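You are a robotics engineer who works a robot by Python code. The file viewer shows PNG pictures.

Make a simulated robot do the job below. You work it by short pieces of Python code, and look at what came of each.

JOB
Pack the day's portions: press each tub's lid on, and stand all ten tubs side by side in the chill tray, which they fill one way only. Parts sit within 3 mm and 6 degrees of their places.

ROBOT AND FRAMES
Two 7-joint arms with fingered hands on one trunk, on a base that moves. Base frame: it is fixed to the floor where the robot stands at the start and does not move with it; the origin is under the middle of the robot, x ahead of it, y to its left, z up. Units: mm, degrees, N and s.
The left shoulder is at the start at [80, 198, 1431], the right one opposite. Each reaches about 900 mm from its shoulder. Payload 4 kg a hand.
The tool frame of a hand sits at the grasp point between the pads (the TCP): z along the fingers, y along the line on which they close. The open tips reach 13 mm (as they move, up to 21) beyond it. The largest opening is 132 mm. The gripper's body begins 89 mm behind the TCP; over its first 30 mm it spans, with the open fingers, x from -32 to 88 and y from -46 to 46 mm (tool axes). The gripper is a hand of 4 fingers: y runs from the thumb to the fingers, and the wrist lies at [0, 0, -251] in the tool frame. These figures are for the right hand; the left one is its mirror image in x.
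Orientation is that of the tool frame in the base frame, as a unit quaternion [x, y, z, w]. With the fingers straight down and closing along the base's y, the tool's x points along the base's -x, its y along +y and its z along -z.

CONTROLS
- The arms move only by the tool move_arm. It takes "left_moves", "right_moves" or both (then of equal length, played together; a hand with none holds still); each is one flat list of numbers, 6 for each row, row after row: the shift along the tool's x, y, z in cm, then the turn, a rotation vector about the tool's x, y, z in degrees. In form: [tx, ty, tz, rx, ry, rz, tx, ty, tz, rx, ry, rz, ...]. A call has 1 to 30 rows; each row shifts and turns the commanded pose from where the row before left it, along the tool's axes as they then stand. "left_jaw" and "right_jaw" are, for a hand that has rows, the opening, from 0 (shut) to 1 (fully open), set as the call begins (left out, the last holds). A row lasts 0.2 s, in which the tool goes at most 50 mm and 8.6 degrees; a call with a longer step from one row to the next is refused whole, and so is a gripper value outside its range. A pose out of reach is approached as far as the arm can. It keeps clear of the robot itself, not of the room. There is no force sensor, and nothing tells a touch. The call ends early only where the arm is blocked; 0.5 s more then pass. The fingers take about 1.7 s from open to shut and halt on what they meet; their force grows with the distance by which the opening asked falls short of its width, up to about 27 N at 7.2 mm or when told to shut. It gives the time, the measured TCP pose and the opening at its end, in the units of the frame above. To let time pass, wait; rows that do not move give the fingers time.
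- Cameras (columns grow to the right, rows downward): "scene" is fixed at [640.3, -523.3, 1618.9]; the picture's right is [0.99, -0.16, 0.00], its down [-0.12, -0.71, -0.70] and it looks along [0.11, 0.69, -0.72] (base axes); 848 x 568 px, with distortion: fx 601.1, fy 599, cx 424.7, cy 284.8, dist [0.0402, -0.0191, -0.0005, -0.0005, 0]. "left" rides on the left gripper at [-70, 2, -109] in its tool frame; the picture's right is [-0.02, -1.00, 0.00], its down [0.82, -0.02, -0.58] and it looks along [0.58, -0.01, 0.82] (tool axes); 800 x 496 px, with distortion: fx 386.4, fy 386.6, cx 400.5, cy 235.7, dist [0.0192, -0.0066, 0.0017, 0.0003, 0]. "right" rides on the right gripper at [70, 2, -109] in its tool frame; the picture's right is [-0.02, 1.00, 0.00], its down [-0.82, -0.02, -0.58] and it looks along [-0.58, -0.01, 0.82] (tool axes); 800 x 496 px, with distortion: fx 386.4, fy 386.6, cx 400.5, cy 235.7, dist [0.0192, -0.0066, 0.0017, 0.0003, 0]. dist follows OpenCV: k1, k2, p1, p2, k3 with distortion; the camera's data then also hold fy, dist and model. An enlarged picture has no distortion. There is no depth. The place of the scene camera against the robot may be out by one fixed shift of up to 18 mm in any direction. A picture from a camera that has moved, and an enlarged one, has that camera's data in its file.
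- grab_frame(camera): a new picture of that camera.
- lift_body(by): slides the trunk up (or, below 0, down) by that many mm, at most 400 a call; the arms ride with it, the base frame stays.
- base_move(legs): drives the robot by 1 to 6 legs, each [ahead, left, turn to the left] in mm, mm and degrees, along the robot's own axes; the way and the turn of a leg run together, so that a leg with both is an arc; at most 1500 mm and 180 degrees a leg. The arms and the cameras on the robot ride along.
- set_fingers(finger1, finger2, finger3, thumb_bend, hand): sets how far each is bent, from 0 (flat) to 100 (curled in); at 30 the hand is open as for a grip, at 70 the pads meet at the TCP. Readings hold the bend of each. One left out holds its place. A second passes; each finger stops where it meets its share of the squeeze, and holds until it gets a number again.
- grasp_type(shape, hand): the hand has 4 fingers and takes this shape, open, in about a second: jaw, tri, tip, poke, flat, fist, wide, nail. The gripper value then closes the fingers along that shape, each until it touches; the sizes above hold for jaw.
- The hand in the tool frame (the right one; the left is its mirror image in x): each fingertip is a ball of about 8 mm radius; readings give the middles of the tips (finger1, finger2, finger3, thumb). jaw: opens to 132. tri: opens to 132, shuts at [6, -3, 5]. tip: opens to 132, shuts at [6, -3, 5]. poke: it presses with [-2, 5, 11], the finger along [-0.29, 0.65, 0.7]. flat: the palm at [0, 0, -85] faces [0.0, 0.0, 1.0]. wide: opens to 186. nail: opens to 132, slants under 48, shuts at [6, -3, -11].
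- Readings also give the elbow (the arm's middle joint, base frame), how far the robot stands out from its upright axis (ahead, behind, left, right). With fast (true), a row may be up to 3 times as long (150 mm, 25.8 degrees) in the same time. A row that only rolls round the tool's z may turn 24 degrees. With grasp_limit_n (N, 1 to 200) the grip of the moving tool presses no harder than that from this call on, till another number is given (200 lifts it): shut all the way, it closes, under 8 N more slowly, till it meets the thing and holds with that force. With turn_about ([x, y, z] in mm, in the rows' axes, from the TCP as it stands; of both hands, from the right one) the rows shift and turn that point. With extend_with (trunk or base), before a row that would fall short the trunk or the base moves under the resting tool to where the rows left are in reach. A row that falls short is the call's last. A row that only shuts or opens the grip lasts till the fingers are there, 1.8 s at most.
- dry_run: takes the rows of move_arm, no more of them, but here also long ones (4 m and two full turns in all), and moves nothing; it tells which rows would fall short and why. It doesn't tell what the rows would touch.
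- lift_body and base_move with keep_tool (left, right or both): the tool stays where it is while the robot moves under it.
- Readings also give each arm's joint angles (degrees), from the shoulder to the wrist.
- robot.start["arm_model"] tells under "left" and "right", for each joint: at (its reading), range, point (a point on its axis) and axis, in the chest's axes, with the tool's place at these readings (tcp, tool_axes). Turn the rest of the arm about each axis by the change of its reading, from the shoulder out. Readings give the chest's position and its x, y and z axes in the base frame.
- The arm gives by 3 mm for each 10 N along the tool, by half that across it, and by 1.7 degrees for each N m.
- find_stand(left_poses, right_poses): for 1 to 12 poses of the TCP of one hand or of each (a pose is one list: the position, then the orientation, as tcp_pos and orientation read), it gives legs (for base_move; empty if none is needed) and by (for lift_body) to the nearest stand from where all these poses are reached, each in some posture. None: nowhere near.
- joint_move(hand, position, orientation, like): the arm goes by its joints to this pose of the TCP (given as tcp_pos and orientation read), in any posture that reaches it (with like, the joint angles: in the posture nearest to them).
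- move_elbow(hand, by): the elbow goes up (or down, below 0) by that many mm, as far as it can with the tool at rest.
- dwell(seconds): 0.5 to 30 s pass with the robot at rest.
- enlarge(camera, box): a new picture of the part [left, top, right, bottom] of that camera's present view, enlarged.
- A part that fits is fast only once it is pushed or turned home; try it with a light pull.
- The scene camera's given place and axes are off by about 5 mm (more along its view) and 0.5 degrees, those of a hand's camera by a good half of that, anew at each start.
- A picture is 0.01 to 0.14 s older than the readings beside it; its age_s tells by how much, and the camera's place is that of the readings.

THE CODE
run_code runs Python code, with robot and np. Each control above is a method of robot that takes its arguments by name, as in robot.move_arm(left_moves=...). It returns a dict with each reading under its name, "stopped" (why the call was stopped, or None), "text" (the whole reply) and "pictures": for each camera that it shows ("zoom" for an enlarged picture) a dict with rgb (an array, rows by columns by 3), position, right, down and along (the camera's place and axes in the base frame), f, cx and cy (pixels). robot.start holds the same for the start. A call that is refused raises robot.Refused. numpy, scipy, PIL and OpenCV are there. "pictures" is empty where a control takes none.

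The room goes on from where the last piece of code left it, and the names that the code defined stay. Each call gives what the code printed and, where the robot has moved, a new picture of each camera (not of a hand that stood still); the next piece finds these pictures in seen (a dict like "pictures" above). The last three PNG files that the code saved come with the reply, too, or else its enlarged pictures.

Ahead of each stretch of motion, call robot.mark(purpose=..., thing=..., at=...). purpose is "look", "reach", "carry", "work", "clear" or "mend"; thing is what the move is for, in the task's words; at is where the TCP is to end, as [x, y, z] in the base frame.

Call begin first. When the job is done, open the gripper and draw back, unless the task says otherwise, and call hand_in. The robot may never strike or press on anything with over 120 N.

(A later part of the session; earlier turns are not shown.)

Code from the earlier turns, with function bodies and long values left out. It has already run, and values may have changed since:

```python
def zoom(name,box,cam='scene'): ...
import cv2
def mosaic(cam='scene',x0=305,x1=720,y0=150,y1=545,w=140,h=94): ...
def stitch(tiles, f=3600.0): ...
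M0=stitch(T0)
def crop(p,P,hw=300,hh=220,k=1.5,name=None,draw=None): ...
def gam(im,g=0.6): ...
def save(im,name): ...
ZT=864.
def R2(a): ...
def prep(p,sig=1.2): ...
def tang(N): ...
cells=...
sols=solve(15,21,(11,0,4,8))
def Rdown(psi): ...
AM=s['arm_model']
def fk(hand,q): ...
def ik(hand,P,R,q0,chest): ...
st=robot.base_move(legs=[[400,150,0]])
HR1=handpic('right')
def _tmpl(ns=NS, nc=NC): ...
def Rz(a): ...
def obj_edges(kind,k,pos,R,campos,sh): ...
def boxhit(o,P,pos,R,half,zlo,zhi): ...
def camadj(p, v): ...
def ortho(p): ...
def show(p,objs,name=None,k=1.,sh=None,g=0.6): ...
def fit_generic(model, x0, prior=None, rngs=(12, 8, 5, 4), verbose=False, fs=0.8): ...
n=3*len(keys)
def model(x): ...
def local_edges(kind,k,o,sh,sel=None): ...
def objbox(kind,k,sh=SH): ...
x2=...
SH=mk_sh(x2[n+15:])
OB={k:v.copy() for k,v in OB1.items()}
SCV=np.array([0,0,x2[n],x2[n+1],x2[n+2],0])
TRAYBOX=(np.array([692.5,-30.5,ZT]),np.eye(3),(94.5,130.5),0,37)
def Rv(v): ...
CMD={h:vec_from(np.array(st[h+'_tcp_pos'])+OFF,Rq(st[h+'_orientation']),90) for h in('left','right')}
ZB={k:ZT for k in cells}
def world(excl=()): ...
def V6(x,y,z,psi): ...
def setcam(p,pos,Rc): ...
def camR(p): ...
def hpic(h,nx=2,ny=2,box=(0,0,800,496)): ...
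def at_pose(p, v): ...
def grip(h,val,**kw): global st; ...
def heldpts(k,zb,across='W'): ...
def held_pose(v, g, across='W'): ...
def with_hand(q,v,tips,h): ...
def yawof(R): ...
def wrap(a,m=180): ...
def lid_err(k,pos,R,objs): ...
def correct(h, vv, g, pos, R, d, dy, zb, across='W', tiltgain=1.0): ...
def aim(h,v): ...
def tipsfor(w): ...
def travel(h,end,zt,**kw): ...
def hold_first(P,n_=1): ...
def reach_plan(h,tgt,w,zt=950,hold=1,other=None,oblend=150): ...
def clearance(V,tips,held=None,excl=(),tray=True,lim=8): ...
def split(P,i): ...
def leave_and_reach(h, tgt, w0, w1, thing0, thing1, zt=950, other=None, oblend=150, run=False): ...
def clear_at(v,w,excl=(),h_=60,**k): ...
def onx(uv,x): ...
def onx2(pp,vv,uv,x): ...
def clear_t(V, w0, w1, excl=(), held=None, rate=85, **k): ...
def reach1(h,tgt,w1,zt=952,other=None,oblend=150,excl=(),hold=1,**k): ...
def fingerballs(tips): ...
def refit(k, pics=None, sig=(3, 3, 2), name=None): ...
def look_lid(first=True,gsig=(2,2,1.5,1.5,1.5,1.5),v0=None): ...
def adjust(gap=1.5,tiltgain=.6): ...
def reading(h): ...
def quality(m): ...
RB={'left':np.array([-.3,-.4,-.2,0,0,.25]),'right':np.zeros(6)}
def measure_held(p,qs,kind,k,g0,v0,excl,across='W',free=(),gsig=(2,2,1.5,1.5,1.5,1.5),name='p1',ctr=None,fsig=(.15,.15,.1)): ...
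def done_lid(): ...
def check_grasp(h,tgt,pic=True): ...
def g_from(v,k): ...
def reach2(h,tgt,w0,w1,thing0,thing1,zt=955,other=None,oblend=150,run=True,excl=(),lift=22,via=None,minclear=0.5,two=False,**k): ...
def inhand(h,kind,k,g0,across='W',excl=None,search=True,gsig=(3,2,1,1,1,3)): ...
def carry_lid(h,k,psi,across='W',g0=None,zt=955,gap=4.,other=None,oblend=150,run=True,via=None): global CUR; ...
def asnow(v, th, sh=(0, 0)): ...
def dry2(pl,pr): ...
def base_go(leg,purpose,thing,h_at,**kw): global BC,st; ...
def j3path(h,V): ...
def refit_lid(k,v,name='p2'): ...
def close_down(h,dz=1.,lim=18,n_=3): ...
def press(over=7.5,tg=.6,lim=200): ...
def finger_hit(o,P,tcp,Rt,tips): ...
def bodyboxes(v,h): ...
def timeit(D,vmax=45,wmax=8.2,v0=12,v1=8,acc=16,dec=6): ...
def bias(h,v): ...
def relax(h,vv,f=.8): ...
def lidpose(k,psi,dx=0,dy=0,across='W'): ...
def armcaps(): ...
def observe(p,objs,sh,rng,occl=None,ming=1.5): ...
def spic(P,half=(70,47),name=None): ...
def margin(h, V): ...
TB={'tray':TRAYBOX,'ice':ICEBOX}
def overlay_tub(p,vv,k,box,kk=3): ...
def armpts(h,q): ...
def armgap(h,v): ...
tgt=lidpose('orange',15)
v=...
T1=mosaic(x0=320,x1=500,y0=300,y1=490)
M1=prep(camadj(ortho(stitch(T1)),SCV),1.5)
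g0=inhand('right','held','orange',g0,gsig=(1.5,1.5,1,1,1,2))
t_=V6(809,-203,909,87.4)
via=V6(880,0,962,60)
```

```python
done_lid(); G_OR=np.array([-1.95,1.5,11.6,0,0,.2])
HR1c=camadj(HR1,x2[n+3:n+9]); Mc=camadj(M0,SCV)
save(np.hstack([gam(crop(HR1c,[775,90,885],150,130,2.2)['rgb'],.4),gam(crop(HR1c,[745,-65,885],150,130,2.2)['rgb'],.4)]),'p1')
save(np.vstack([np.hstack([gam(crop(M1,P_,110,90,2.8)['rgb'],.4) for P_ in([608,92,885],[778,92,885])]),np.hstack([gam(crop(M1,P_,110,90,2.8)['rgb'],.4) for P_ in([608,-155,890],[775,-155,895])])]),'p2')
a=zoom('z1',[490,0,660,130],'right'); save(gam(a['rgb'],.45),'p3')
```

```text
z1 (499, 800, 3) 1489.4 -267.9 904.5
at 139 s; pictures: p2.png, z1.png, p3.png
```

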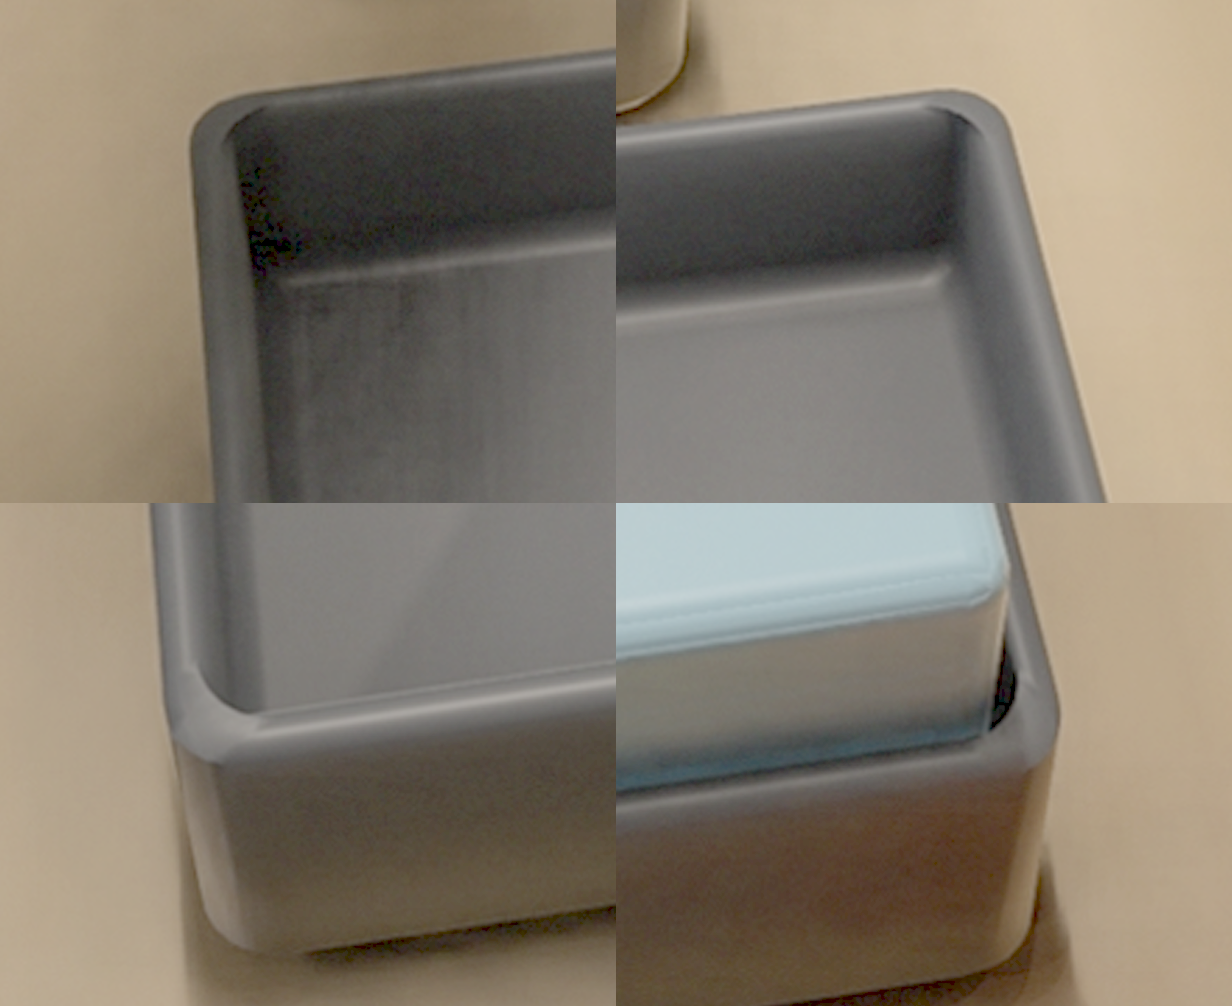

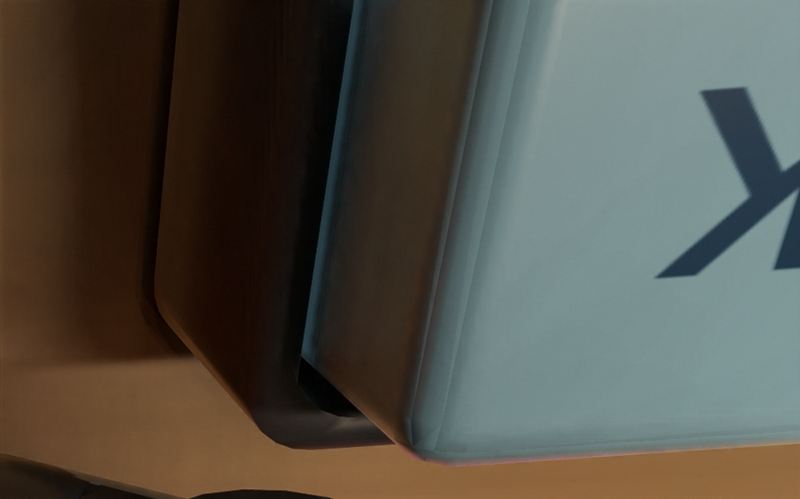

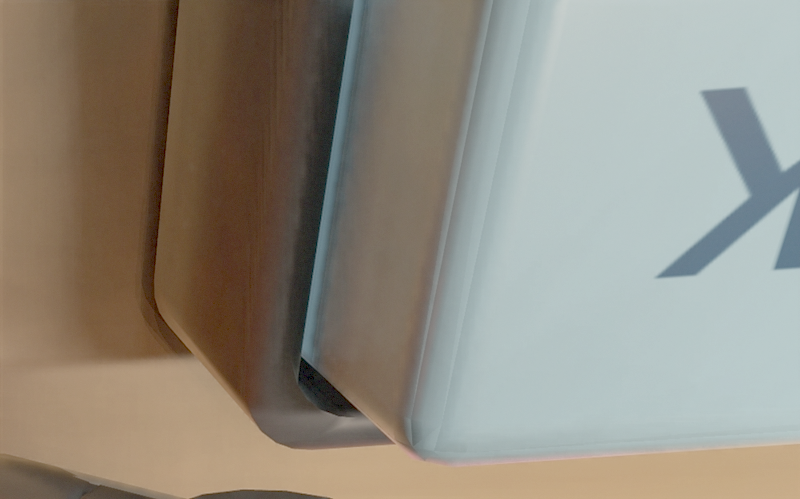

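```python
SH.update(TX=187.,TY=259.,TH=35.,tt=3.,tr=7.,tf=4.,IX=46.,IY=94.,IH=54.,ir=4.,ie=2.)
_le=local_edges if '_le' not in globals() else _le
TA2,TN2=_tmpl(22,3); TN23=np.c_[TN2,np.zeros(len(TN2))]; ISC2=np.abs(TN2).min(1)>0.1
def lp2(L,W,r,z): P=TA2*[L/2-r,W/2-r]+TN2*r; return np.c_[P,np.zeros(len(P))+z]
def local_edges(kind,k,o,sh,sel=None):
    if kind not in('tray','ice'): return _le(kind,k,o,sh)
    def fc(P): d=o-P; d/=np.linalg.norm(d,axis=1)[:,None]; return (d*TN23).sum(1),d[:,2]
    if kind=='tray':
        A=lp2(sh['TX'],sh['TY'],sh['tr'],sh['TH']); I=lp2(sh['TX']-2*sh['tt'],sh['TY']-2*sh['tt'],sh['tr']-sh['tt'],sh['TH']); C=lp2(sh['TX'],sh['TY'],sh['tr'],0)
        out=[(A,(fc(A)[0]<-.02)*1.),(I,(fc(I)[0]>.08)*.6),(C,(fc(C)[0]>.1)*.15)]
    else:
        P=lp2(sh['IX'],sh['IY'],sh['ir'],sh['IH']); f,dz=fc(P); a=np.arctan2(-f,dz); re=sh['ie']
        P=P+TN23*(re*(np.cos(a)-1))[:,None]; P[:,2]=sh['IH']-re+re*np.sin(a); C=lp2(sh['IX'],sh['IY'],sh['ir'],sh['tf'])
        inner=(TN2[:,0]<.1)&(TN2[:,1]>-.1)
        out=[(P,(f<-.02)*.8),(C,((fc(C)[0]>.05)&inner)*.5)]
    P=np.vstack([a for a,_ in out]); return P,np.vstack([tang(TN23)]*len(out)),np.concatenate([b*np.where(ISC2,.4,1) for _,b in out])
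_ob=objbox if '_ob' not in globals() else _ob
def objbox(kind,k,sh=None):
    sh=sh or SH
    if kind=='ice': return (sh['IX']/2+.7,sh['IY']/2+.7),0,sh['IH']+.5
    if kind=='tray': return (.1,.1),-5,-4
    return _ob(kind,k,sh)
def wallboxes(t,sh):
    R_=Rz(t[2]); c=np.array([t[0],t[1],ZT]); e=sh['tt']/2
    return [(c+R_@[sx*(sh['TX']/2-e),0,0],R_,(e,sh['TY']/2),0,sh['TH']) for sx in(1,-1)]+[(c+R_@[0,sy*(sh['TY']/2-e),0],R_,(sh['TX']/2,e),0,sh['TH']) for sy in(1,-1)]
def trayobjs(t,ic): return [('tray','tray',np.array([t[0],t[1],ZT]),Rz(t[2])),('ice','ice',np.array([ic[0],ic[1],ZT]),Rz(t[2]))]
pcur=hpic('right'); vcur=CMD['right']+[-2.3,0,0.3,0.05,-.1,.1]
tk=['TX','TY','TH','tt','tr','tf','IX','IY','IH','ie']; t0=np.array([SH[k] for k in tk])
def nobox(p): q=dict(p); q['boxes']=[]; return q
HR1c['hands']=[(V6(757.5,81,988.4,89.4)[:3],Rdown(89.4),HR1['tips'])]
def model(x):
    sh=dict(SH); sh.update(zip(tk,x[5:15])); ob=trayobjs(x[:3],x[3:5]); w=[o for o in world() if o[1] in('teal',)]
    held=[('closed','orange',np.array([*OB['tub','orange'][:2],ZT])+[x[21],x[22],0],Rz(OB['tub','orange'][2]))]
    return [(nobox(Mc),ob,sh,[]),(nobox(M1),ob,sh,[]),(nobox(HR1c),ob,sh,[]),(nobox(at_pose(pcur,vcur+x[15:21])),ob+w+held,sh,[])]
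xt0=np.r_[692.5,-30.5,0,759,-108.5,t0,np.zeros(8)]; sg=np.r_[5,5,1,5,5,[3,3,3,1,1,1,1,1,4,1],1,1,1,.2,.2,.2,.7,.7]
xt=xt0.copy()
for it in range(3): xt,sd,e=fit_generic(model,xt,prior=lambda x:(x-xt0)/sg,rngs=(12,9,6,4,3) if it==0 else (5,4,3))
print(xt[:5].round(2),dict(zip(tk,xt[5:15].round(2).tolist())),xt[15:].round(2),e); print(sd.round(2))
m=model(xt)
save(cv2.resize(show(m[1][0],m[1][1],sh=m[1][2],g=.45),None,fx=.8,fy=.8,interpolation=cv2.INTER_AREA),'p1'); save(show(m[2][0],m[2][1],sh=m[2][2],g=.45)[:620,:1400],'p2'); save(show(m[3][0],m[3][1],sh=m[3][2],g=.45)[:560,600:],'p3')
```

```text
[ 692.23  -29.52   -0.15  758.34 -108.61] {'TX': 188.38, 'TY': 257.58, 'TH': 33.3, 'tt': 1.08, 'tr': 4.15, 'tf': 4.53, 'IX': 44.62, 'IY': 94.13, 'IH': 56.55, 'ie': 1.89} [ 0.86 -0.54 -1.    0.13  0.06  0.04 -0.31 -0.49] (539, 0.08, 0.97)
[0.03 0.12 0.02 0.09 0.42 0.06 0.23 0.11 0.23 0.46 0.86 0.18 0.73 0.73 0.98 0.18 0.32 0.19 0.08 0.11 0.17 0.24 0.32]
at 139 s; pictures: p1.png, p2.png, p3.png
```

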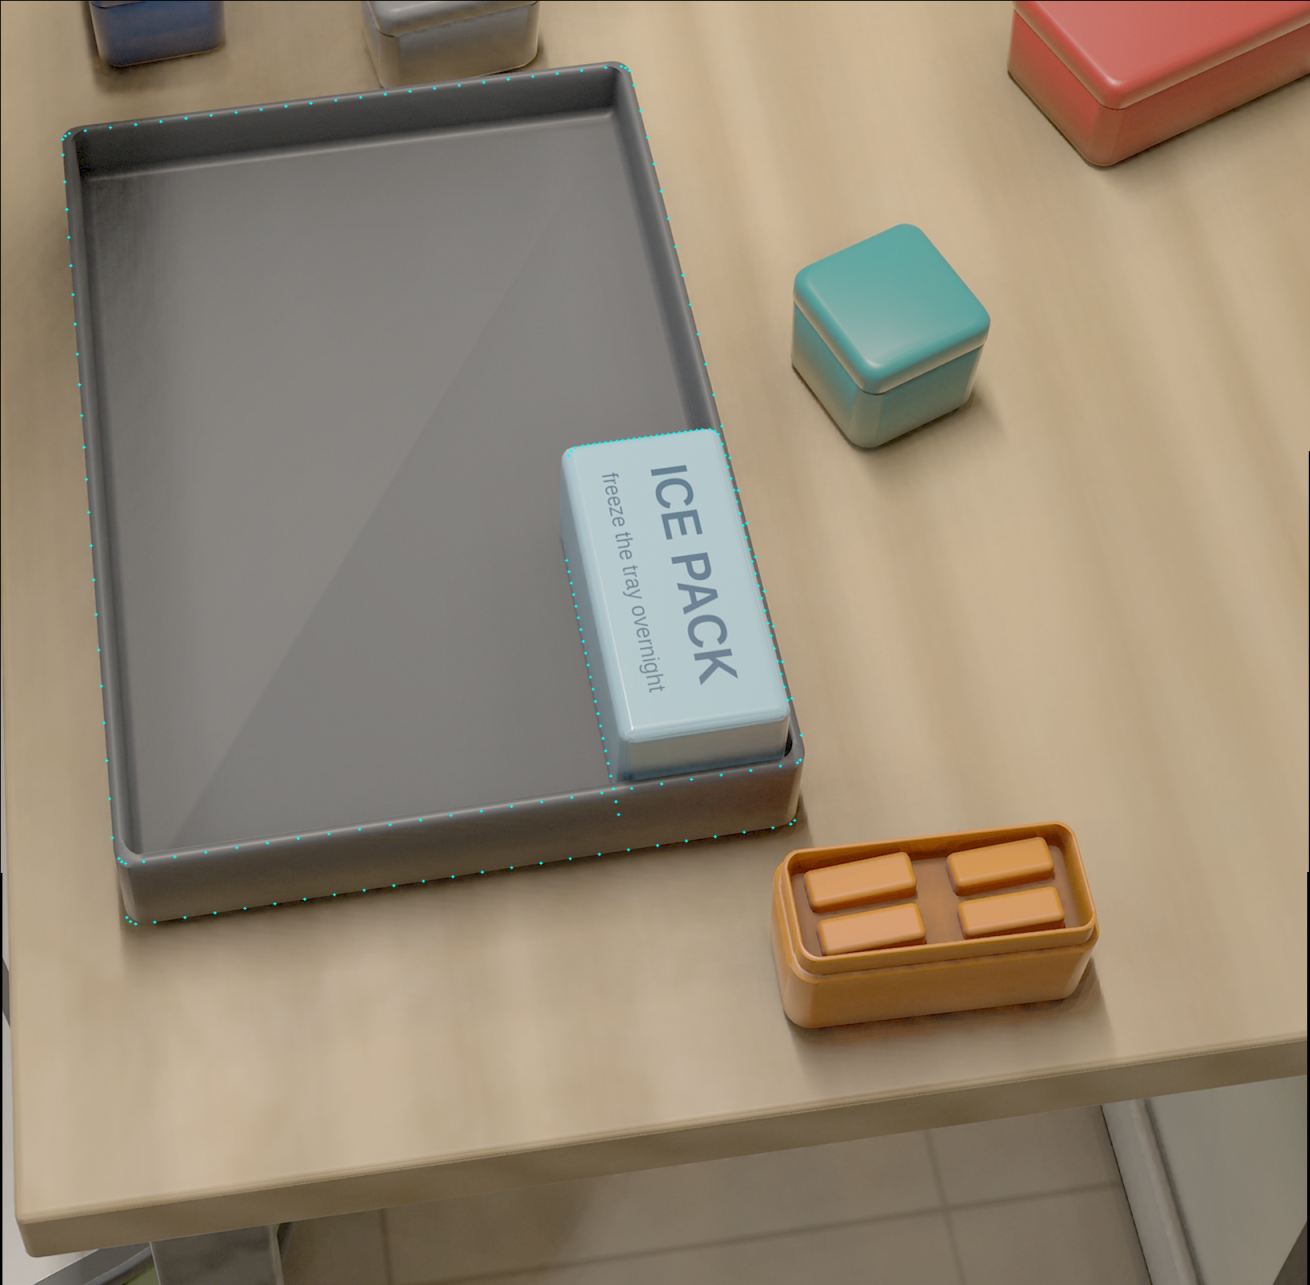

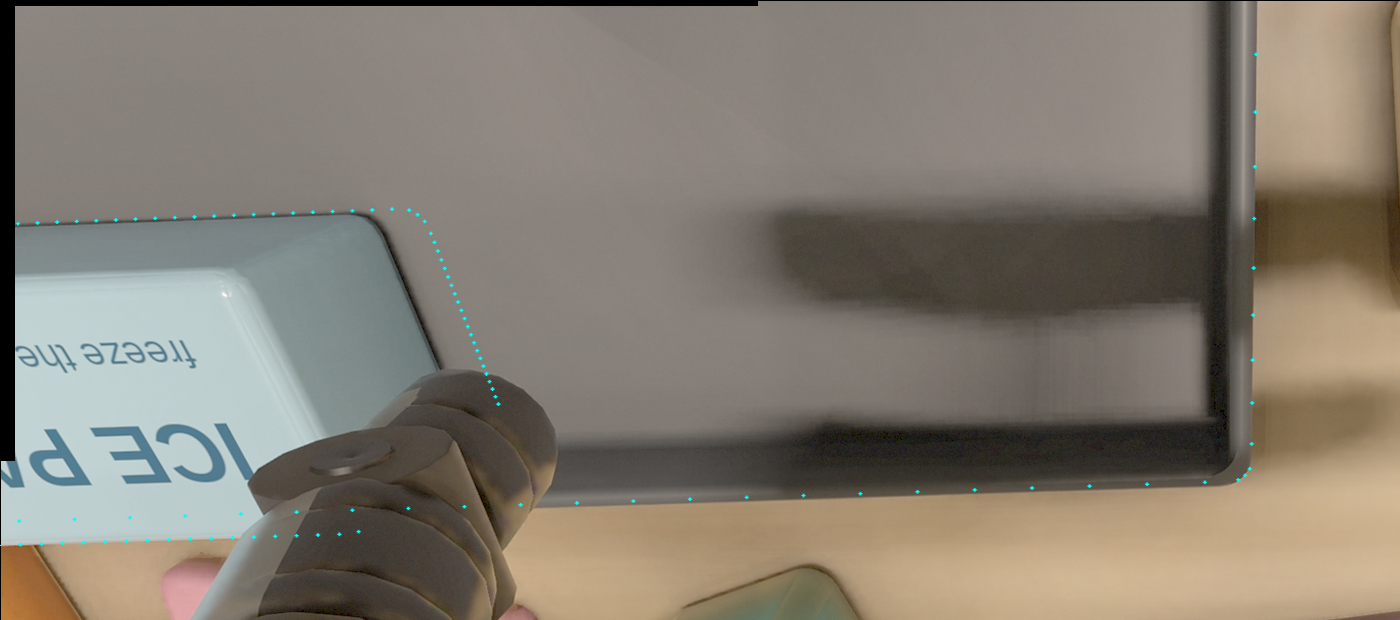

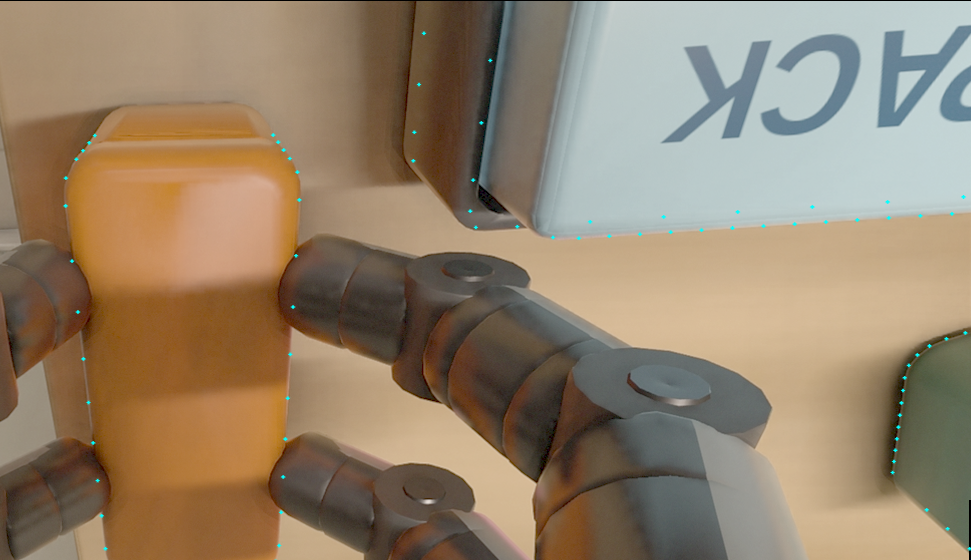

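```python
t0=np.array([188.5,260.5,35,3.2,7,13,46,94,57,1.5])
def model(x):
    sh=dict(SH); sh.update(zip(tk,x[5:15])); ob=trayobjs(x[:3],x[3:5]); w=[o for o in world() if o[1] in('teal',)]
    held=[('closed','orange',np.array([*OB['tub','orange'][:2],ZT])+[x[21],x[22],0],Rz(OB['tub','orange'][2]))]
    return [(nobox(Mc),ob,sh,[]),(nobox(M1),ob,sh,[]),(nobox(HR1c),ob,sh,[]),(nobox(at_pose(pcur,vcur+x[15:21])),ob+w+held,sh,[])]
xt0=np.r_[692.2,-31,-.15,758.2,-109.5,t0,np.zeros(8)]; sg=np.r_[5,5,1,5,5,[2,2,2,.3,.5,3,.3,.3,4,.5],1,1,1,.2,.2,.2,.7,.7]
for tf0 in(11,13,15):
    xt=xt0.copy(); xt[10]=tf0
    for it in range(3): xt,sd,e=fit_generic(model,xt,prior=lambda x:(x-xt0)/sg,rngs=(8,6,4,3) if it==0 else (4,3))
    print(xt[:5].round(2),dict(zip(tk,xt[5:15].round(2).tolist())),xt[15:].round(2),e,round(quality(model(xt))))
m=model(xt)
save(cv2.resize(show(m[1][0],m[1][1],sh=m[1][2],g=.45)[:1200,:1100],None,fx=.9,fy=.9,interpolation=cv2.INTER_AREA),'p1'); save(show(m[2][0],m[2][1],sh=m[2][2],g=.45)[:620,:1400],'p2'); save(show(m[3][0],m[3][1],sh=m[3][2],g=.45)[:560,600:],'p3')
```

```text
[ 692.24  -30.67   -0.15  757.49 -108.7 ] {'TX': 188.4, 'TY': 259.95, 'TH': 33.24, 'tt': 3.43, 'tr': 6.52, 'tf': 16.94, 'IX': 46.17, 'IY': 94.01, 'IH': 56.47, 'ie': 1.47} [ 0.88 -0.02 -1.    0.08 -0.04  0.07 -0.31  0.02] (535, 0.1, 0.97) 311
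[ 692.24  -30.67   -0.15  757.49 -108.7 ] {'TX': 188.4, 'TY': 259.95, 'TH': 33.24, 'tt': 3.43, 'tr': 6.53, 'tf': 16.94, 'IX': 46.17, 'IY': 94.01, 'IH': 56.48, 'ie': 1.47} [ 0.88 -0.02 -1.    0.08 -0.04  0.07 -0.31  0.03] (535, 0.1, 0.97) 311
[ 692.23  -30.67   -0.15  757.49 -108.7 ] {'TX': 188.4, 'TY': 259.95, 'TH': 33.25, 'tt': 3.43, 'tr': 6.53, 'tf': 16.95, 'IX': 46.17, 'IY': 94.01, 'IH': 56.48, 'ie': 1.47} [ 0.88 -0.02 -1.    0.08 -0.04  0.07 -0.31  0.03] (535, 0.1, 0.97) 310
at 139 s; pictures: p1.png, p2.png, p3.png
```

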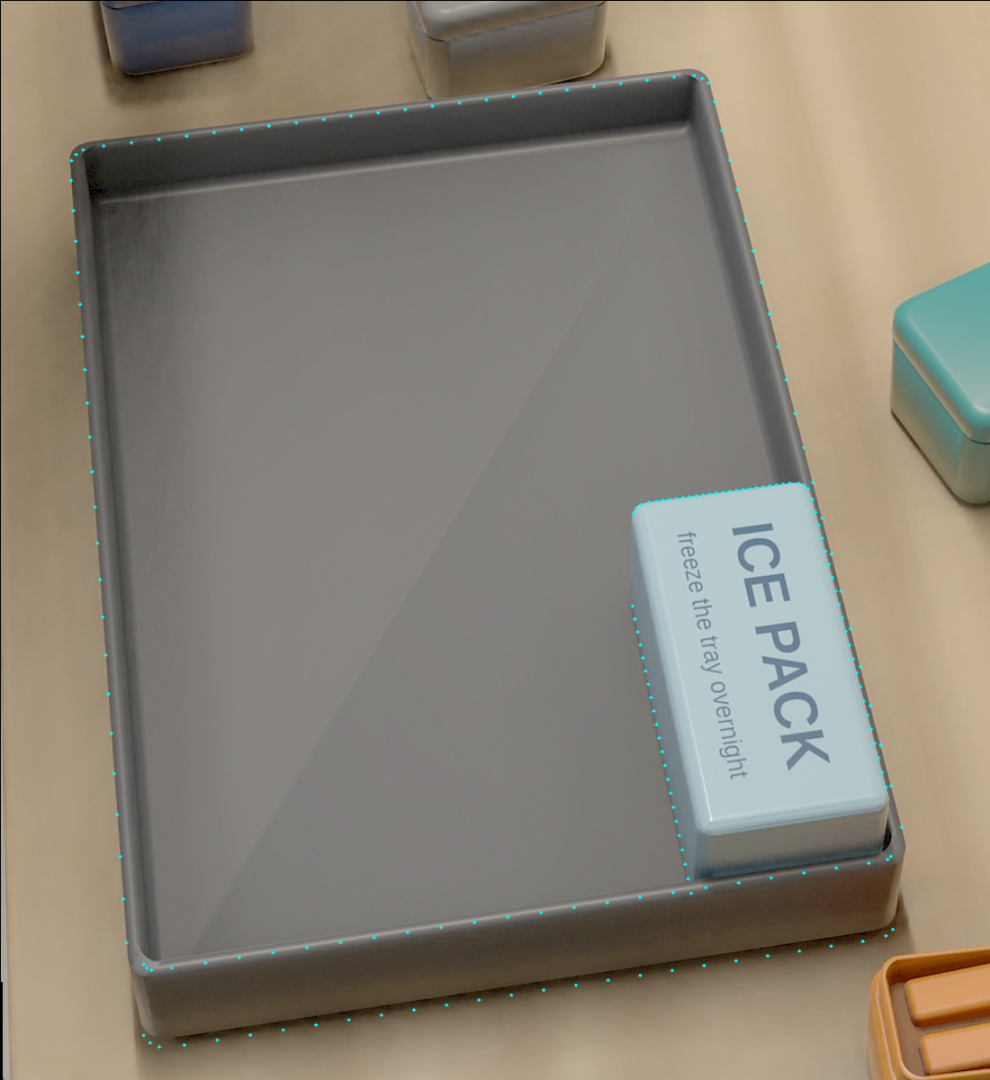

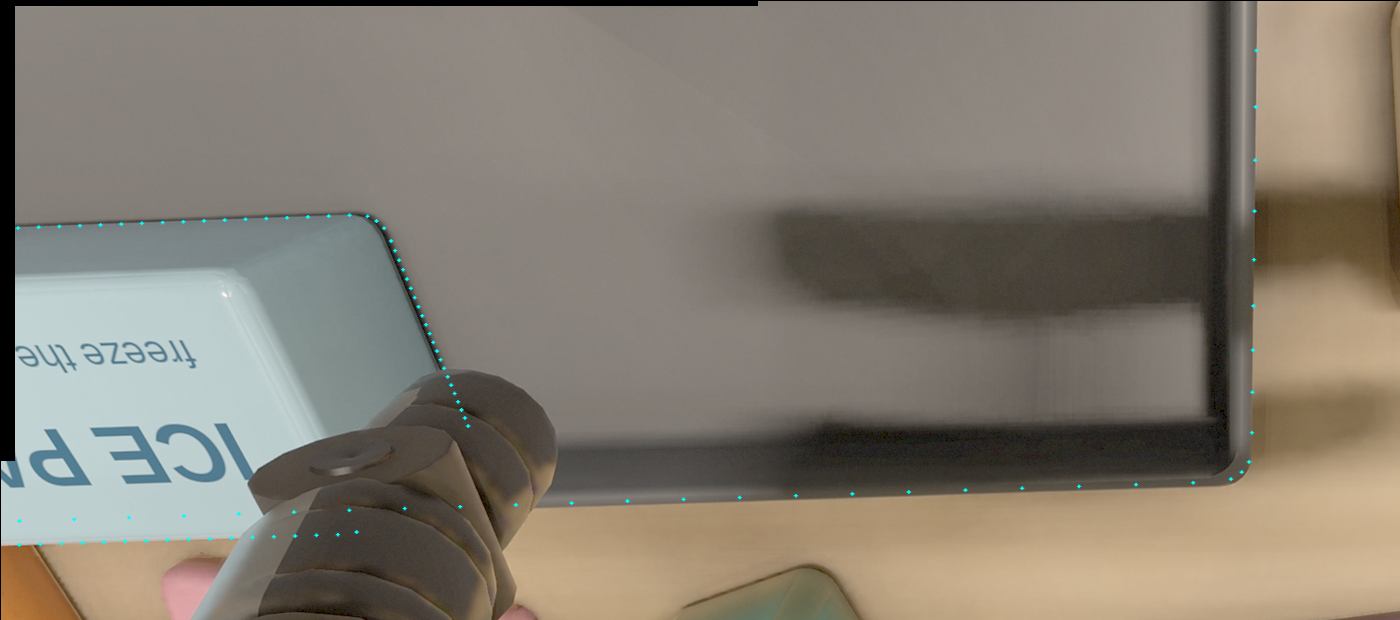

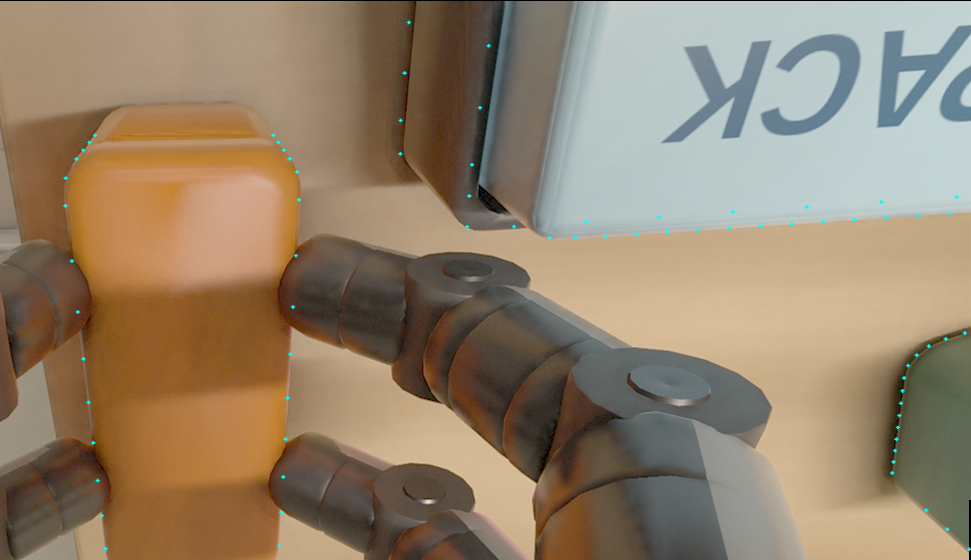

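```python
import inspect
p=robot.grab_frame(camera='scene')['pictures']['scene']
save(cv2.resize(gam(p['rgb'],.7),None,fx=1.6,fy=1.6,interpolation=cv2.INTER_CUBIC),'p1')
q=spic([692,-30,ZT+20],(110,90)); save(gam(q['rgb'],.6),'p2')
p=robot.grab_frame(camera='right')['pictures']['right']; save(gam(p['rgb'],.7),'p3')
```

```text
at 139 s; pictures: p1.png, p2.png, p3.png
```

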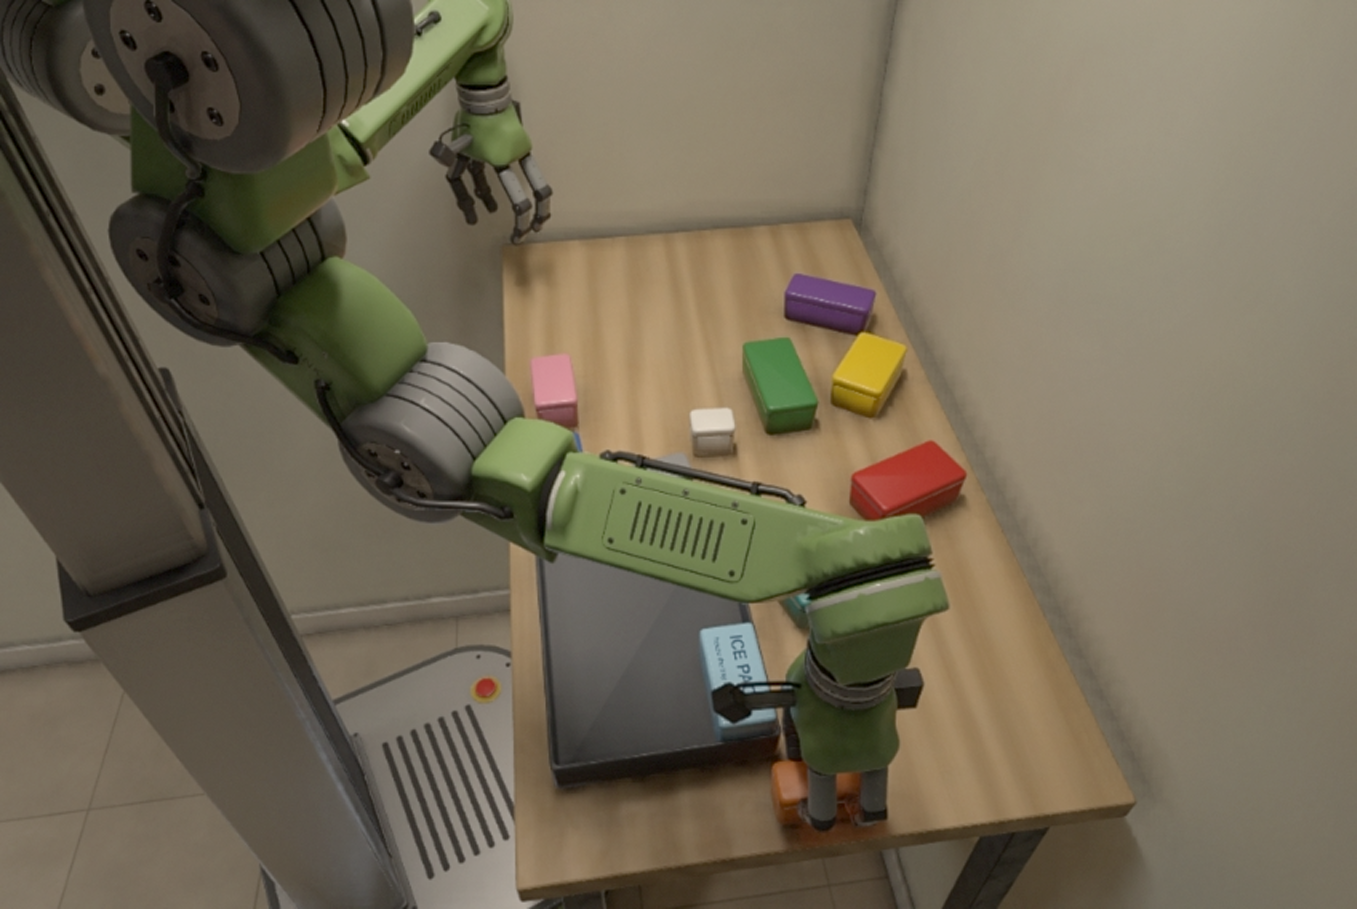

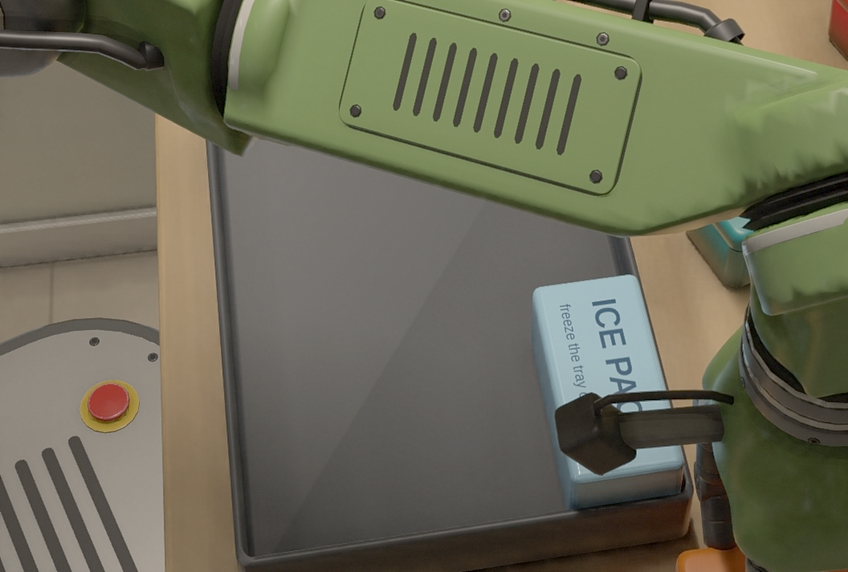

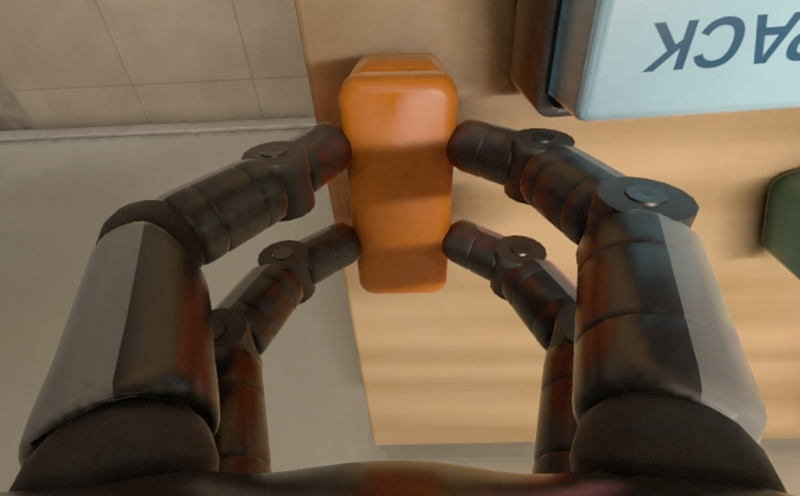

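```python
for h in ('left','right'):
    m=AM[h]; print(h)
    for i in range(7): print('  ',m['at'][i],m['range'][i],np.round(m['point'][i]),np.round(m['axis'][i],2))
    print(m['tcp'])
    print(fk(h,st[h+'_joint angles'])[2].round())
for i,k in enumerate(tk): SH[k]=float(xt[5+i])
TR=np.array(xt[:3]); IC=np.array(xt[3:5]); print(SH,TR,IC); print(sols[0])
```

```text
left
   7.91 [-107.0, 107.0] [ 78. 197. 100.] [-0. -0.  1.]
   -38.63 [-66.0, 124.0] [ 78. 197.   0.] [ 0.14 -0.99 -0.  ]
   69.54 [-26.0, 95.0] [ -25.  183. -131.] [ 0.14 -0.99 -0.  ]
   78.05 [2.0, 147.0] [  91.  199. -256.] [ 0.14 -0.99 -0.  ]
   53.8 [-164.0, 164.0] [ 194.  213. -259.] [-0.94 -0.13 -0.33]
   -139.9 [-164.0, 164.0] [ 388.  240. -191.] [-0.62 -0.6   0.5 ]
   135.89 [-172.0, 172.0] [ 388.  240. -261.] [-0. -0.  1.]
[388.8, 240.7, -442.4]
[[  78.  197.  100.]
 [  78.  197.    0.]
 [ -17.  156. -131.]
 [  63.  191. -279.]
 [ 159.  232. -282.]
 [ 339.  310. -214.]
 [ 339.  310. -284.]]
right
   -23.34 [-107.0, 107.0] [  78. -198.  100.] [ 0.  0. -1.]
   -32.2 [-66.0, 124.0] [  78. -198.    0.] [ 0.4  -0.92  0.  ]
   64.27 [-26.0, 95.0] [  -4. -233. -142.] [ 0.4  -0.92  0.  ]
   78.52 [2.0, 147.0] [ 106. -186. -265.] [ 0.4  -0.92  0.  ]
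   56.32 [-164.0, 164.0] [ 202. -145. -264.] [0.86 0.37 0.35]
   -143.21 [-164.0, 164.0] [ 380.  -68. -191.] [ 0.85 -0.15 -0.5 ]
   -10.33 [-172.0, 172.0] [ 380.  -68. -261.] [ 0. -0. -1.]
[380.9, -67.7, -442.5]
[[  78. -198.  100.]
 [  78. -198.    0.]
 [  31. -134. -148.]
 [ 105. -234. -266.]
 [ 166. -315. -289.]
 [ 290. -479. -262.]
 [ 290. -480. -332.]]
{'u': 12.0, 'gap': np.float64(1.781536877120666), 'Hb': np.float64(33.22047734033962), 'H': np.float64(41.24273835374791), 'ins': np.float64(2.0338497023822537), 'r': np.float64(6.8552361183100805), 'rn': np.float64(5.4036663200705055), 'tp': np.float64(1.3070432695457643), 'hl': np.float64(9.768026450289971), 'rl': np.float64(6.453208480384232), 're': np.float64(1.3593590893733016), 'lg': np.float64(-0.2917822722692141), 'tw': np.float64(1.3645464406591954), 'sb': np.float64(0.23550979297746183), 'up': 0.6, 'TX': 188.40250966428485, 'TY': 259.9498024462961, 'TH': 33.24713760265193, 'tt': 3.4286883165337607, 'tr': 6.531725050402334, 'tf': 16.946449654920663, 'IX': 46.169795583429874, 'IY': 94.00960474148027, 'IH': 56.47813593727792, 'ir': 4.0, 'ie': 1.4731827359231064} [692.23 -30.67  -0.15] [ 757.49 -108.7 ]
{'purple': (0, 0, 4, 9), 'orange': (0, 9, 7, 3), 'red': (0, 12, 5, 9), 'pink': (4, 0, 7, 4), 'gray': (4, 4, 3, 5), 'blue': (5, 12, 5, 4), 'green': (5, 16, 10, 5), 'teal': (7, 4, 4, 4), 'white': (7, 8, 3, 4), 'yellow': (10, 8, 5, 8)}
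at 139 s; pictures: none, as the robot has not moved
```

```python
def slot(k):
    i,j,nx,ny=sols[0][k]; c=R2(TR[2])@np.array([(i+nx/2-7.5)*12,(j+ny/2-10.5)*12])+TR[:2]
    return np.array([c[0],c[1],TR[2]+(0 if nx>=ny else 90)])
for k in cells: print(k,slot(k).round(1))
# radial reach at tub heights
for chz in (1430,1400,1350,1300):
    out=[]
    for z in (905,975):
        q=np.array(AM['left']['at'],float); ok=[]
        for r in range(310,700,10):
            q,e=ik('left',np.array([78+r,197,z-chz]),Rdown(0),q,np.zeros(3)); ok.append((r,e))
        q=np.array(AM['left']['at'],float); rr_=[]
        for r in range(310,140,-20):
            q,e=ik('left',np.array([78+r,197,z-chz]),Rdown(0),q,np.zeros(3)); rr_.append((r,int(e),int(fk('left',q)[2][2][0]-78)))
        out.append((z,max(r for r,e in ok if e<1),rr_[::2]))
    print(chz,out)
```

```text
pink [ 692.  -132.7   -0.1]
blue [692.3  11.3  -0.1]
gray [668.1 -78.6  89.9]
white [704.2 -36.7  89.9]
green [722.5  65.3  -0.1]
purple [ 626.  -102.5   89.9]
yellow [752.3 -12.8  89.9]
red [632.4  41.5  89.9]
teal [710.1 -84.7  -0.1]
orange [644.2 -30.5  -0.1]
1430 [(905, 580, [(310, 0, -80), (270, 0, -99), (230, 0, -116), (190, 0, -130), (150, 0, -141)]), (975, 610, [(310, 0, -81), (270, 0, -100), (230, 0, -116), (190, 0, -129), (150, 0, -139)])]
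1400 [(905, 600, [(310, 0, -81), (270, 0, -100), (230, 0, -116), (190, 0, -130), (150, 0, -141)]), (975, 620, [(310, 0, -84), (270, 0, -104), (230, 0, -119), (190, 0, -130), (150, 0, -137)])]
1350 [(905, 610, [(310, 0, -81), (270, 0, -101), (230, 0, -116), (190, 0, -129), (150, 0, -138)]), (975, 630, [(310, 0, -109), (270, 0, -129), (230, 0, -143), (190, 0, -151), (150, 2, -152)])]
1300 [(905, 630, [(310, 0, -98), (270, 0, -119), (230, 0, -133), (190, 0, -143), (150, 0, -148)]), (975, 640, [(310, 8, -126), (270, 8, -145), (230, 15, -152), (190, 27, -152), (150, 30, -152)])]
at 139 s; pictures: none, as the robot has not moved
```

```python
def okpt(h,P,stand,rmax=590):
    s=1 if h=='left' else -1; a=R2(-stand[2])@(np.array(P[:2])-stand[:2])-[78,s*198]; r=np.linalg.norm(a); az=np.degrees(np.arctan2(a[1],a[0]))*s  # + outward
    if r>rmax or az<-62 or az>80: return False
    rmin=np.interp(az,[-60,-25,-10,0,20,60],[300,245,255,265,285,300])
    return r>=rmin
def baseok(s):
    for leg in([612,-188],[612,583]):
        a=R2(-s[2])@(np.array(leg)-s[:2])
        if np.linalg.norm(np.maximum(np.abs(a)-275,0))<50: return False
    return s[1]+275*(abs(np.cos(np.radians(s[2])))+abs(np.sin(np.radians(s[2]))))<640
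from collections import defaultdict
groups=defaultdict(list)
for hd in range(-45,46,5):
    for x in range(200,460,10):
        for y in range(-100,340,10):
            s=np.array([x,y,hd],float)
            if not baseok(s): continue
            key=tuple(k+':'+''.join(h[0] for h in('left','right') if (okpt(h,OB['tub',k],s) or (k=='orange' and h=='right')) and okpt(h,slot(k),s) and not (k=='orange' and h=='left')) for k in ['orange','red','purple','green','yellow','pink','blue','gray','white','teal'])
            groups[tuple(a for a in key if not a.endswith(':'))].append(s)
for key,v in sorted(groups.items(),key=lambda kv:-len(kv[0]))[:40]:
    v=np.array(v); print(len(v),' '.join(key),v.mean(0).round(),v.min(0),v.max(0))
```

```text
2 orange:r red:l purple:l green:lr yellow:l pink:r blue:lr gray:lr white:lr teal:lr [360. 265. -18.] [360. 250. -20.] [360. 280. -15.]
71 orange:r red:l purple:l green:l yellow:l blue:r gray:lr white:l teal:l [270. 203. -36.] [240. 110. -45.] [300. 250. -25.]
18 orange:r red:l purple:l green:l yellow:l blue:r gray:lr white:lr teal:l [301. 233. -37.] [280. 200. -40.] [320. 250. -30.]
311 orange:r red:l purple:l green:l yellow:l blue:r gray:lr white:lr teal:lr [329. 180. -23.] [280.  50. -40.] [390. 260. -10.]
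1 orange:r red:l purple:l green:l yellow:l blue:lr gray:lr white:l teal:l [280. 250. -35.] [280. 250. -35.] [280. 250. -35.]
69 orange:r red:l purple:l green:lr yellow:l blue:r gray:lr white:lr teal:lr [374. 231. -23.] [340. 170. -35.] [400. 270. -15.]
1 orange:r purple:l green:l yellow:l pink:r blue:lr gray:lr white:l teal:l [260. 260. -30.] [260. 260. -30.] [260. 260. -30.]
15 orange:r red:l purple:l green:l yellow:l blue:r gray:lr white:l teal:lr [284. 127. -23.] [280.  80. -30.] [290. 170. -15.]
28 orange:r red:l purple:l green:l yellow:l blue:lr gray:lr white:lr teal:lr [320. 237. -25.] [290. 180. -30.] [340. 270. -15.]
4 orange:r purple:l green:l yellow:l pink:r blue:lr gray:lr white:lr teal:l [265. 240. -25.] [260. 230. -25.] [270. 250. -25.]
79 orange:r purple:l green:l yellow:l pink:r blue:lr gray:lr white:lr teal:lr [305. 208. -15.] [270. 110. -25.] [330. 270.  -5.]
27 orange:r purple:l green:l yellow:l pink:r blue:lr gray:lr white:lr teal:r [299. 256. -18.] [280. 220. -25.] [320. 280. -10.]
9 orange:r red:l purple:l green:lr yellow:l blue:lr gray:lr white:lr teal:lr [356. 260. -20.] [340. 230. -25.] [370. 280. -15.]
33 orange:r purple:l green:lr yellow:l pink:r blue:lr gray:lr white:lr teal:lr [339. 240. -14.] [320. 180. -20.] [360. 280.  -5.]
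1 orange:r red:l purple:l green:lr yellow:l blue:l gray:lr white:lr teal:lr [380. 280. -20.] [380. 280. -20.] [380. 280. -20.]
25 orange:r purple:l green:lr yellow:l pink:r blue:lr gray:lr white:lr teal:r [330. 266. -13.] [310. 230. -15.] [360. 290. -10.]
1 red:l purple:l green:lr yellow:l pink:r blue:l gray:lr white:lr teal:lr [370. 260. -15.] [370. 260. -15.] [370. 260. -15.]
1 orange:r purple:l green:lr yellow:l pink:r blue:r gray:lr white:lr teal:lr [340. 190. -10.] [340. 190. -10.] [340. 190. -10.]
12 orange:r purple:l green:l yellow:l blue:r gray:l white:l teal:l [221. 231. -43.] [210. 200. -45.] [230. 250. -40.]
36 orange:r red:l purple:l green:l yellow:l gray:l white:l teal:l [240. 164. -43.] [220. 120. -45.] [270. 220. -40.]
169 orange:r red:l purple:l green:l yellow:l gray:lr white:l teal:l [274. 164. -38.] [240.  60. -45.] [320. 250. -25.]
48 orange:r purple:l green:l yellow:l blue:r gray:lr white:l teal:l [247. 196. -34.] [230. 130. -45.] [270. 250. -25.]
26 orange:r red:l purple:l green:l yellow:l gray:r white:l teal:l [307. 182. -42.] [280. 130. -45.] [330. 230. -35.]
12 orange:r red:l purple:l green:l yellow:l gray:lr white:lr teal:l [323. 230. -42.] [310. 200. -45.] [340. 250. -40.]
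9 orange:r red:l purple:l green:l yellow:l gray:lr white:r teal:lr [383. 240. -39.] [350. 220. -45.] [400. 250. -35.]
47 orange:r red:l purple:l green:l yellow:l gray:r white:r teal:lr [385. 209. -37.] [350. 160. -45.] [430. 250. -30.]
1 orange:r purple:l green:l yellow:l blue:lr gray:l white:l teal:l [220. 240. -40.] [220. 240. -40.] [220. 240. -40.]
34 orange:r purple:l green:l yellow:l blue:lr gray:lr white:l teal:l [249. 224. -32.] [230. 170. -40.] [270. 250. -25.]
1 orange:r red:l purple:l green:l yellow:l gray:r white:lr teal:l [320. 190. -40.] [320. 190. -40.] [320. 190. -40.]
8 orange:r red:l purple:l green:l yellow:l gray:r white:l teal:lr [322. 148. -36.] [310. 110. -40.] [330. 190. -30.]
21 orange:r red:l purple:l green:l yellow:l gray:r white:lr teal:lr [343. 160. -33.] [320. 120. -40.] [390. 210. -25.]
170 orange:r red:l purple:l green:l yellow:l gray:lr white:lr teal:lr [342. 153. -27.] [300.  30. -40.] [390. 250. -10.]
52 orange:r red:l purple:l green:l yellow:l gray:lr white:l teal:lr [300.  90. -24.] [280.  30. -35.] [320. 160. -15.]
15 orange:r red:l purple:l green:lr yellow:l gray:lr white:r teal:lr [419. 227. -32.] [400. 180. -35.] [440. 250. -25.]
10 orange:r red:l purple:l green:lr yellow:l gray:r white:r teal:lr [418. 207. -32.] [400. 170. -35.] [430. 230. -25.]
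40 orange:r red:l purple:l green:lr yellow:l gray:lr white:lr teal:lr [404. 231. -26.] [380. 160. -35.] [430. 280. -20.]
4 orange:r red:l purple:l green:r yellow:l gray:r white:r teal:lr [445. 240. -35.] [440. 230. -35.] [450. 250. -35.]
1 orange:r purple:l green:l yellow:l pink:r blue:lr gray:lr white:l [250. 260. -30.] [250. 260. -30.] [250. 260. -30.]
12 orange:r purple:l green:l yellow:l blue:lr gray:lr white:lr teal:l [275. 242. -29.] [260. 210. -30.] [290. 260. -25.]
1 orange:r purple:l green:l yellow:l blue:r gray:lr white:lr teal:l [280. 220. -30.] [280. 220. -30.] [280. 220. -30.]
at 139 s; pictures: none, as the robot has not moved
```

```python
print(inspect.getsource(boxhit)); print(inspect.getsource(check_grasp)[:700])
LB=SH['Hb']+SH['up']; HT=LB+SH['hl']; print(LB,HT)
def mkTB():
    d={'wall%d'%i:(b[0],b[1],b[2],0,SH['TH']+1.5) for i,b in enumerate(wallboxes(TR,SH))}
    d['ice']=(np.array([IC[0],IC[1],ZT]),Rz(TR[2]),(SH['IX']/2,SH['IY']/2),0,SH['IH']); return d
TB=mkTB()
def vworld(excl=()): return world(excl)+trayobjs(TR,IC)
_observe1=observe
def observe(p,objs,sh,rng,occl=None,ming=1.5):
    out=_observe1(p,objs,sh,rng,occl,ming); o=np.array(p['position'])
    for i,(ob,oj) in enumerate(zip(out,objs)):
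        if ob is None or oj[0]=='tray': continue
        P_=obj_edges(*oj,o,sh)[0][ob[0]]; m=np.ones(len(P_),bool)
        for b in wallboxes(TR,sh): m&=~boxhit(o,P_,b[0],b[1],(b[2][0]+.5,b[2][1]+.5),0,b[4]+1)
        out[i]=tuple(x[m] for x in ob) if m.sum()>=3 else None
    return out
TRAYBOX0=TRAYBOX; TRAYBOX=(np.array([0,0,-500.]),np.eye(3),(1,1),0,1)
def tubpose(k,psi,dx=0,across='W',zg=10.):
    l=OB['tub',k]; psi=psi+wrap(l[2]+(90 if across=='W' else 0)-psi,90 if k=='teal' else 180); v=V6(l[0],l[1],ZB[k]+LB+zg,psi); v[:3]+=Rv(v)@[dx,0,0]; return v
print(reading('left')-CMD['left'])
p=hpic('left'); save(cv2.resize(show(at_pose(p,reading('left')+RB['left']),vworld()),None,fx=.6,fy=.6),'p1')
```

```text
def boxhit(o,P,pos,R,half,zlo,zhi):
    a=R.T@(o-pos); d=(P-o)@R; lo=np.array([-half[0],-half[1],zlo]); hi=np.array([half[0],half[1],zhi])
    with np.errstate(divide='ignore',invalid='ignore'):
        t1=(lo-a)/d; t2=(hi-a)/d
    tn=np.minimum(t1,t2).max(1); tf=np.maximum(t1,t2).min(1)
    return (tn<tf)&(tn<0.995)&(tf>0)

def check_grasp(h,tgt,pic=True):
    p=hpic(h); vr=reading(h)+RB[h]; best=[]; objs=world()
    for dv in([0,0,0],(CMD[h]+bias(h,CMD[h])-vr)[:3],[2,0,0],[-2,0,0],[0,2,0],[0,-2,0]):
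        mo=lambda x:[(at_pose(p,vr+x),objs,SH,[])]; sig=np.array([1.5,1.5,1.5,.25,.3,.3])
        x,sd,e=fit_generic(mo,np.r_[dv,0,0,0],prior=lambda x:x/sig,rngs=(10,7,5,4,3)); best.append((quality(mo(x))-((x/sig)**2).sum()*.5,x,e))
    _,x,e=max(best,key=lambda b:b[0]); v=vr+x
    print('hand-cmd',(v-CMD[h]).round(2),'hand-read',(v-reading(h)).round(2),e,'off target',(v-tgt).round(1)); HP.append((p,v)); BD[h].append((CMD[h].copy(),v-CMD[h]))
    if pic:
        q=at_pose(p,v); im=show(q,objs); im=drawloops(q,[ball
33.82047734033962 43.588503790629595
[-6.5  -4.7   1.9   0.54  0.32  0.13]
at 139 s; pictures: p1.png
```

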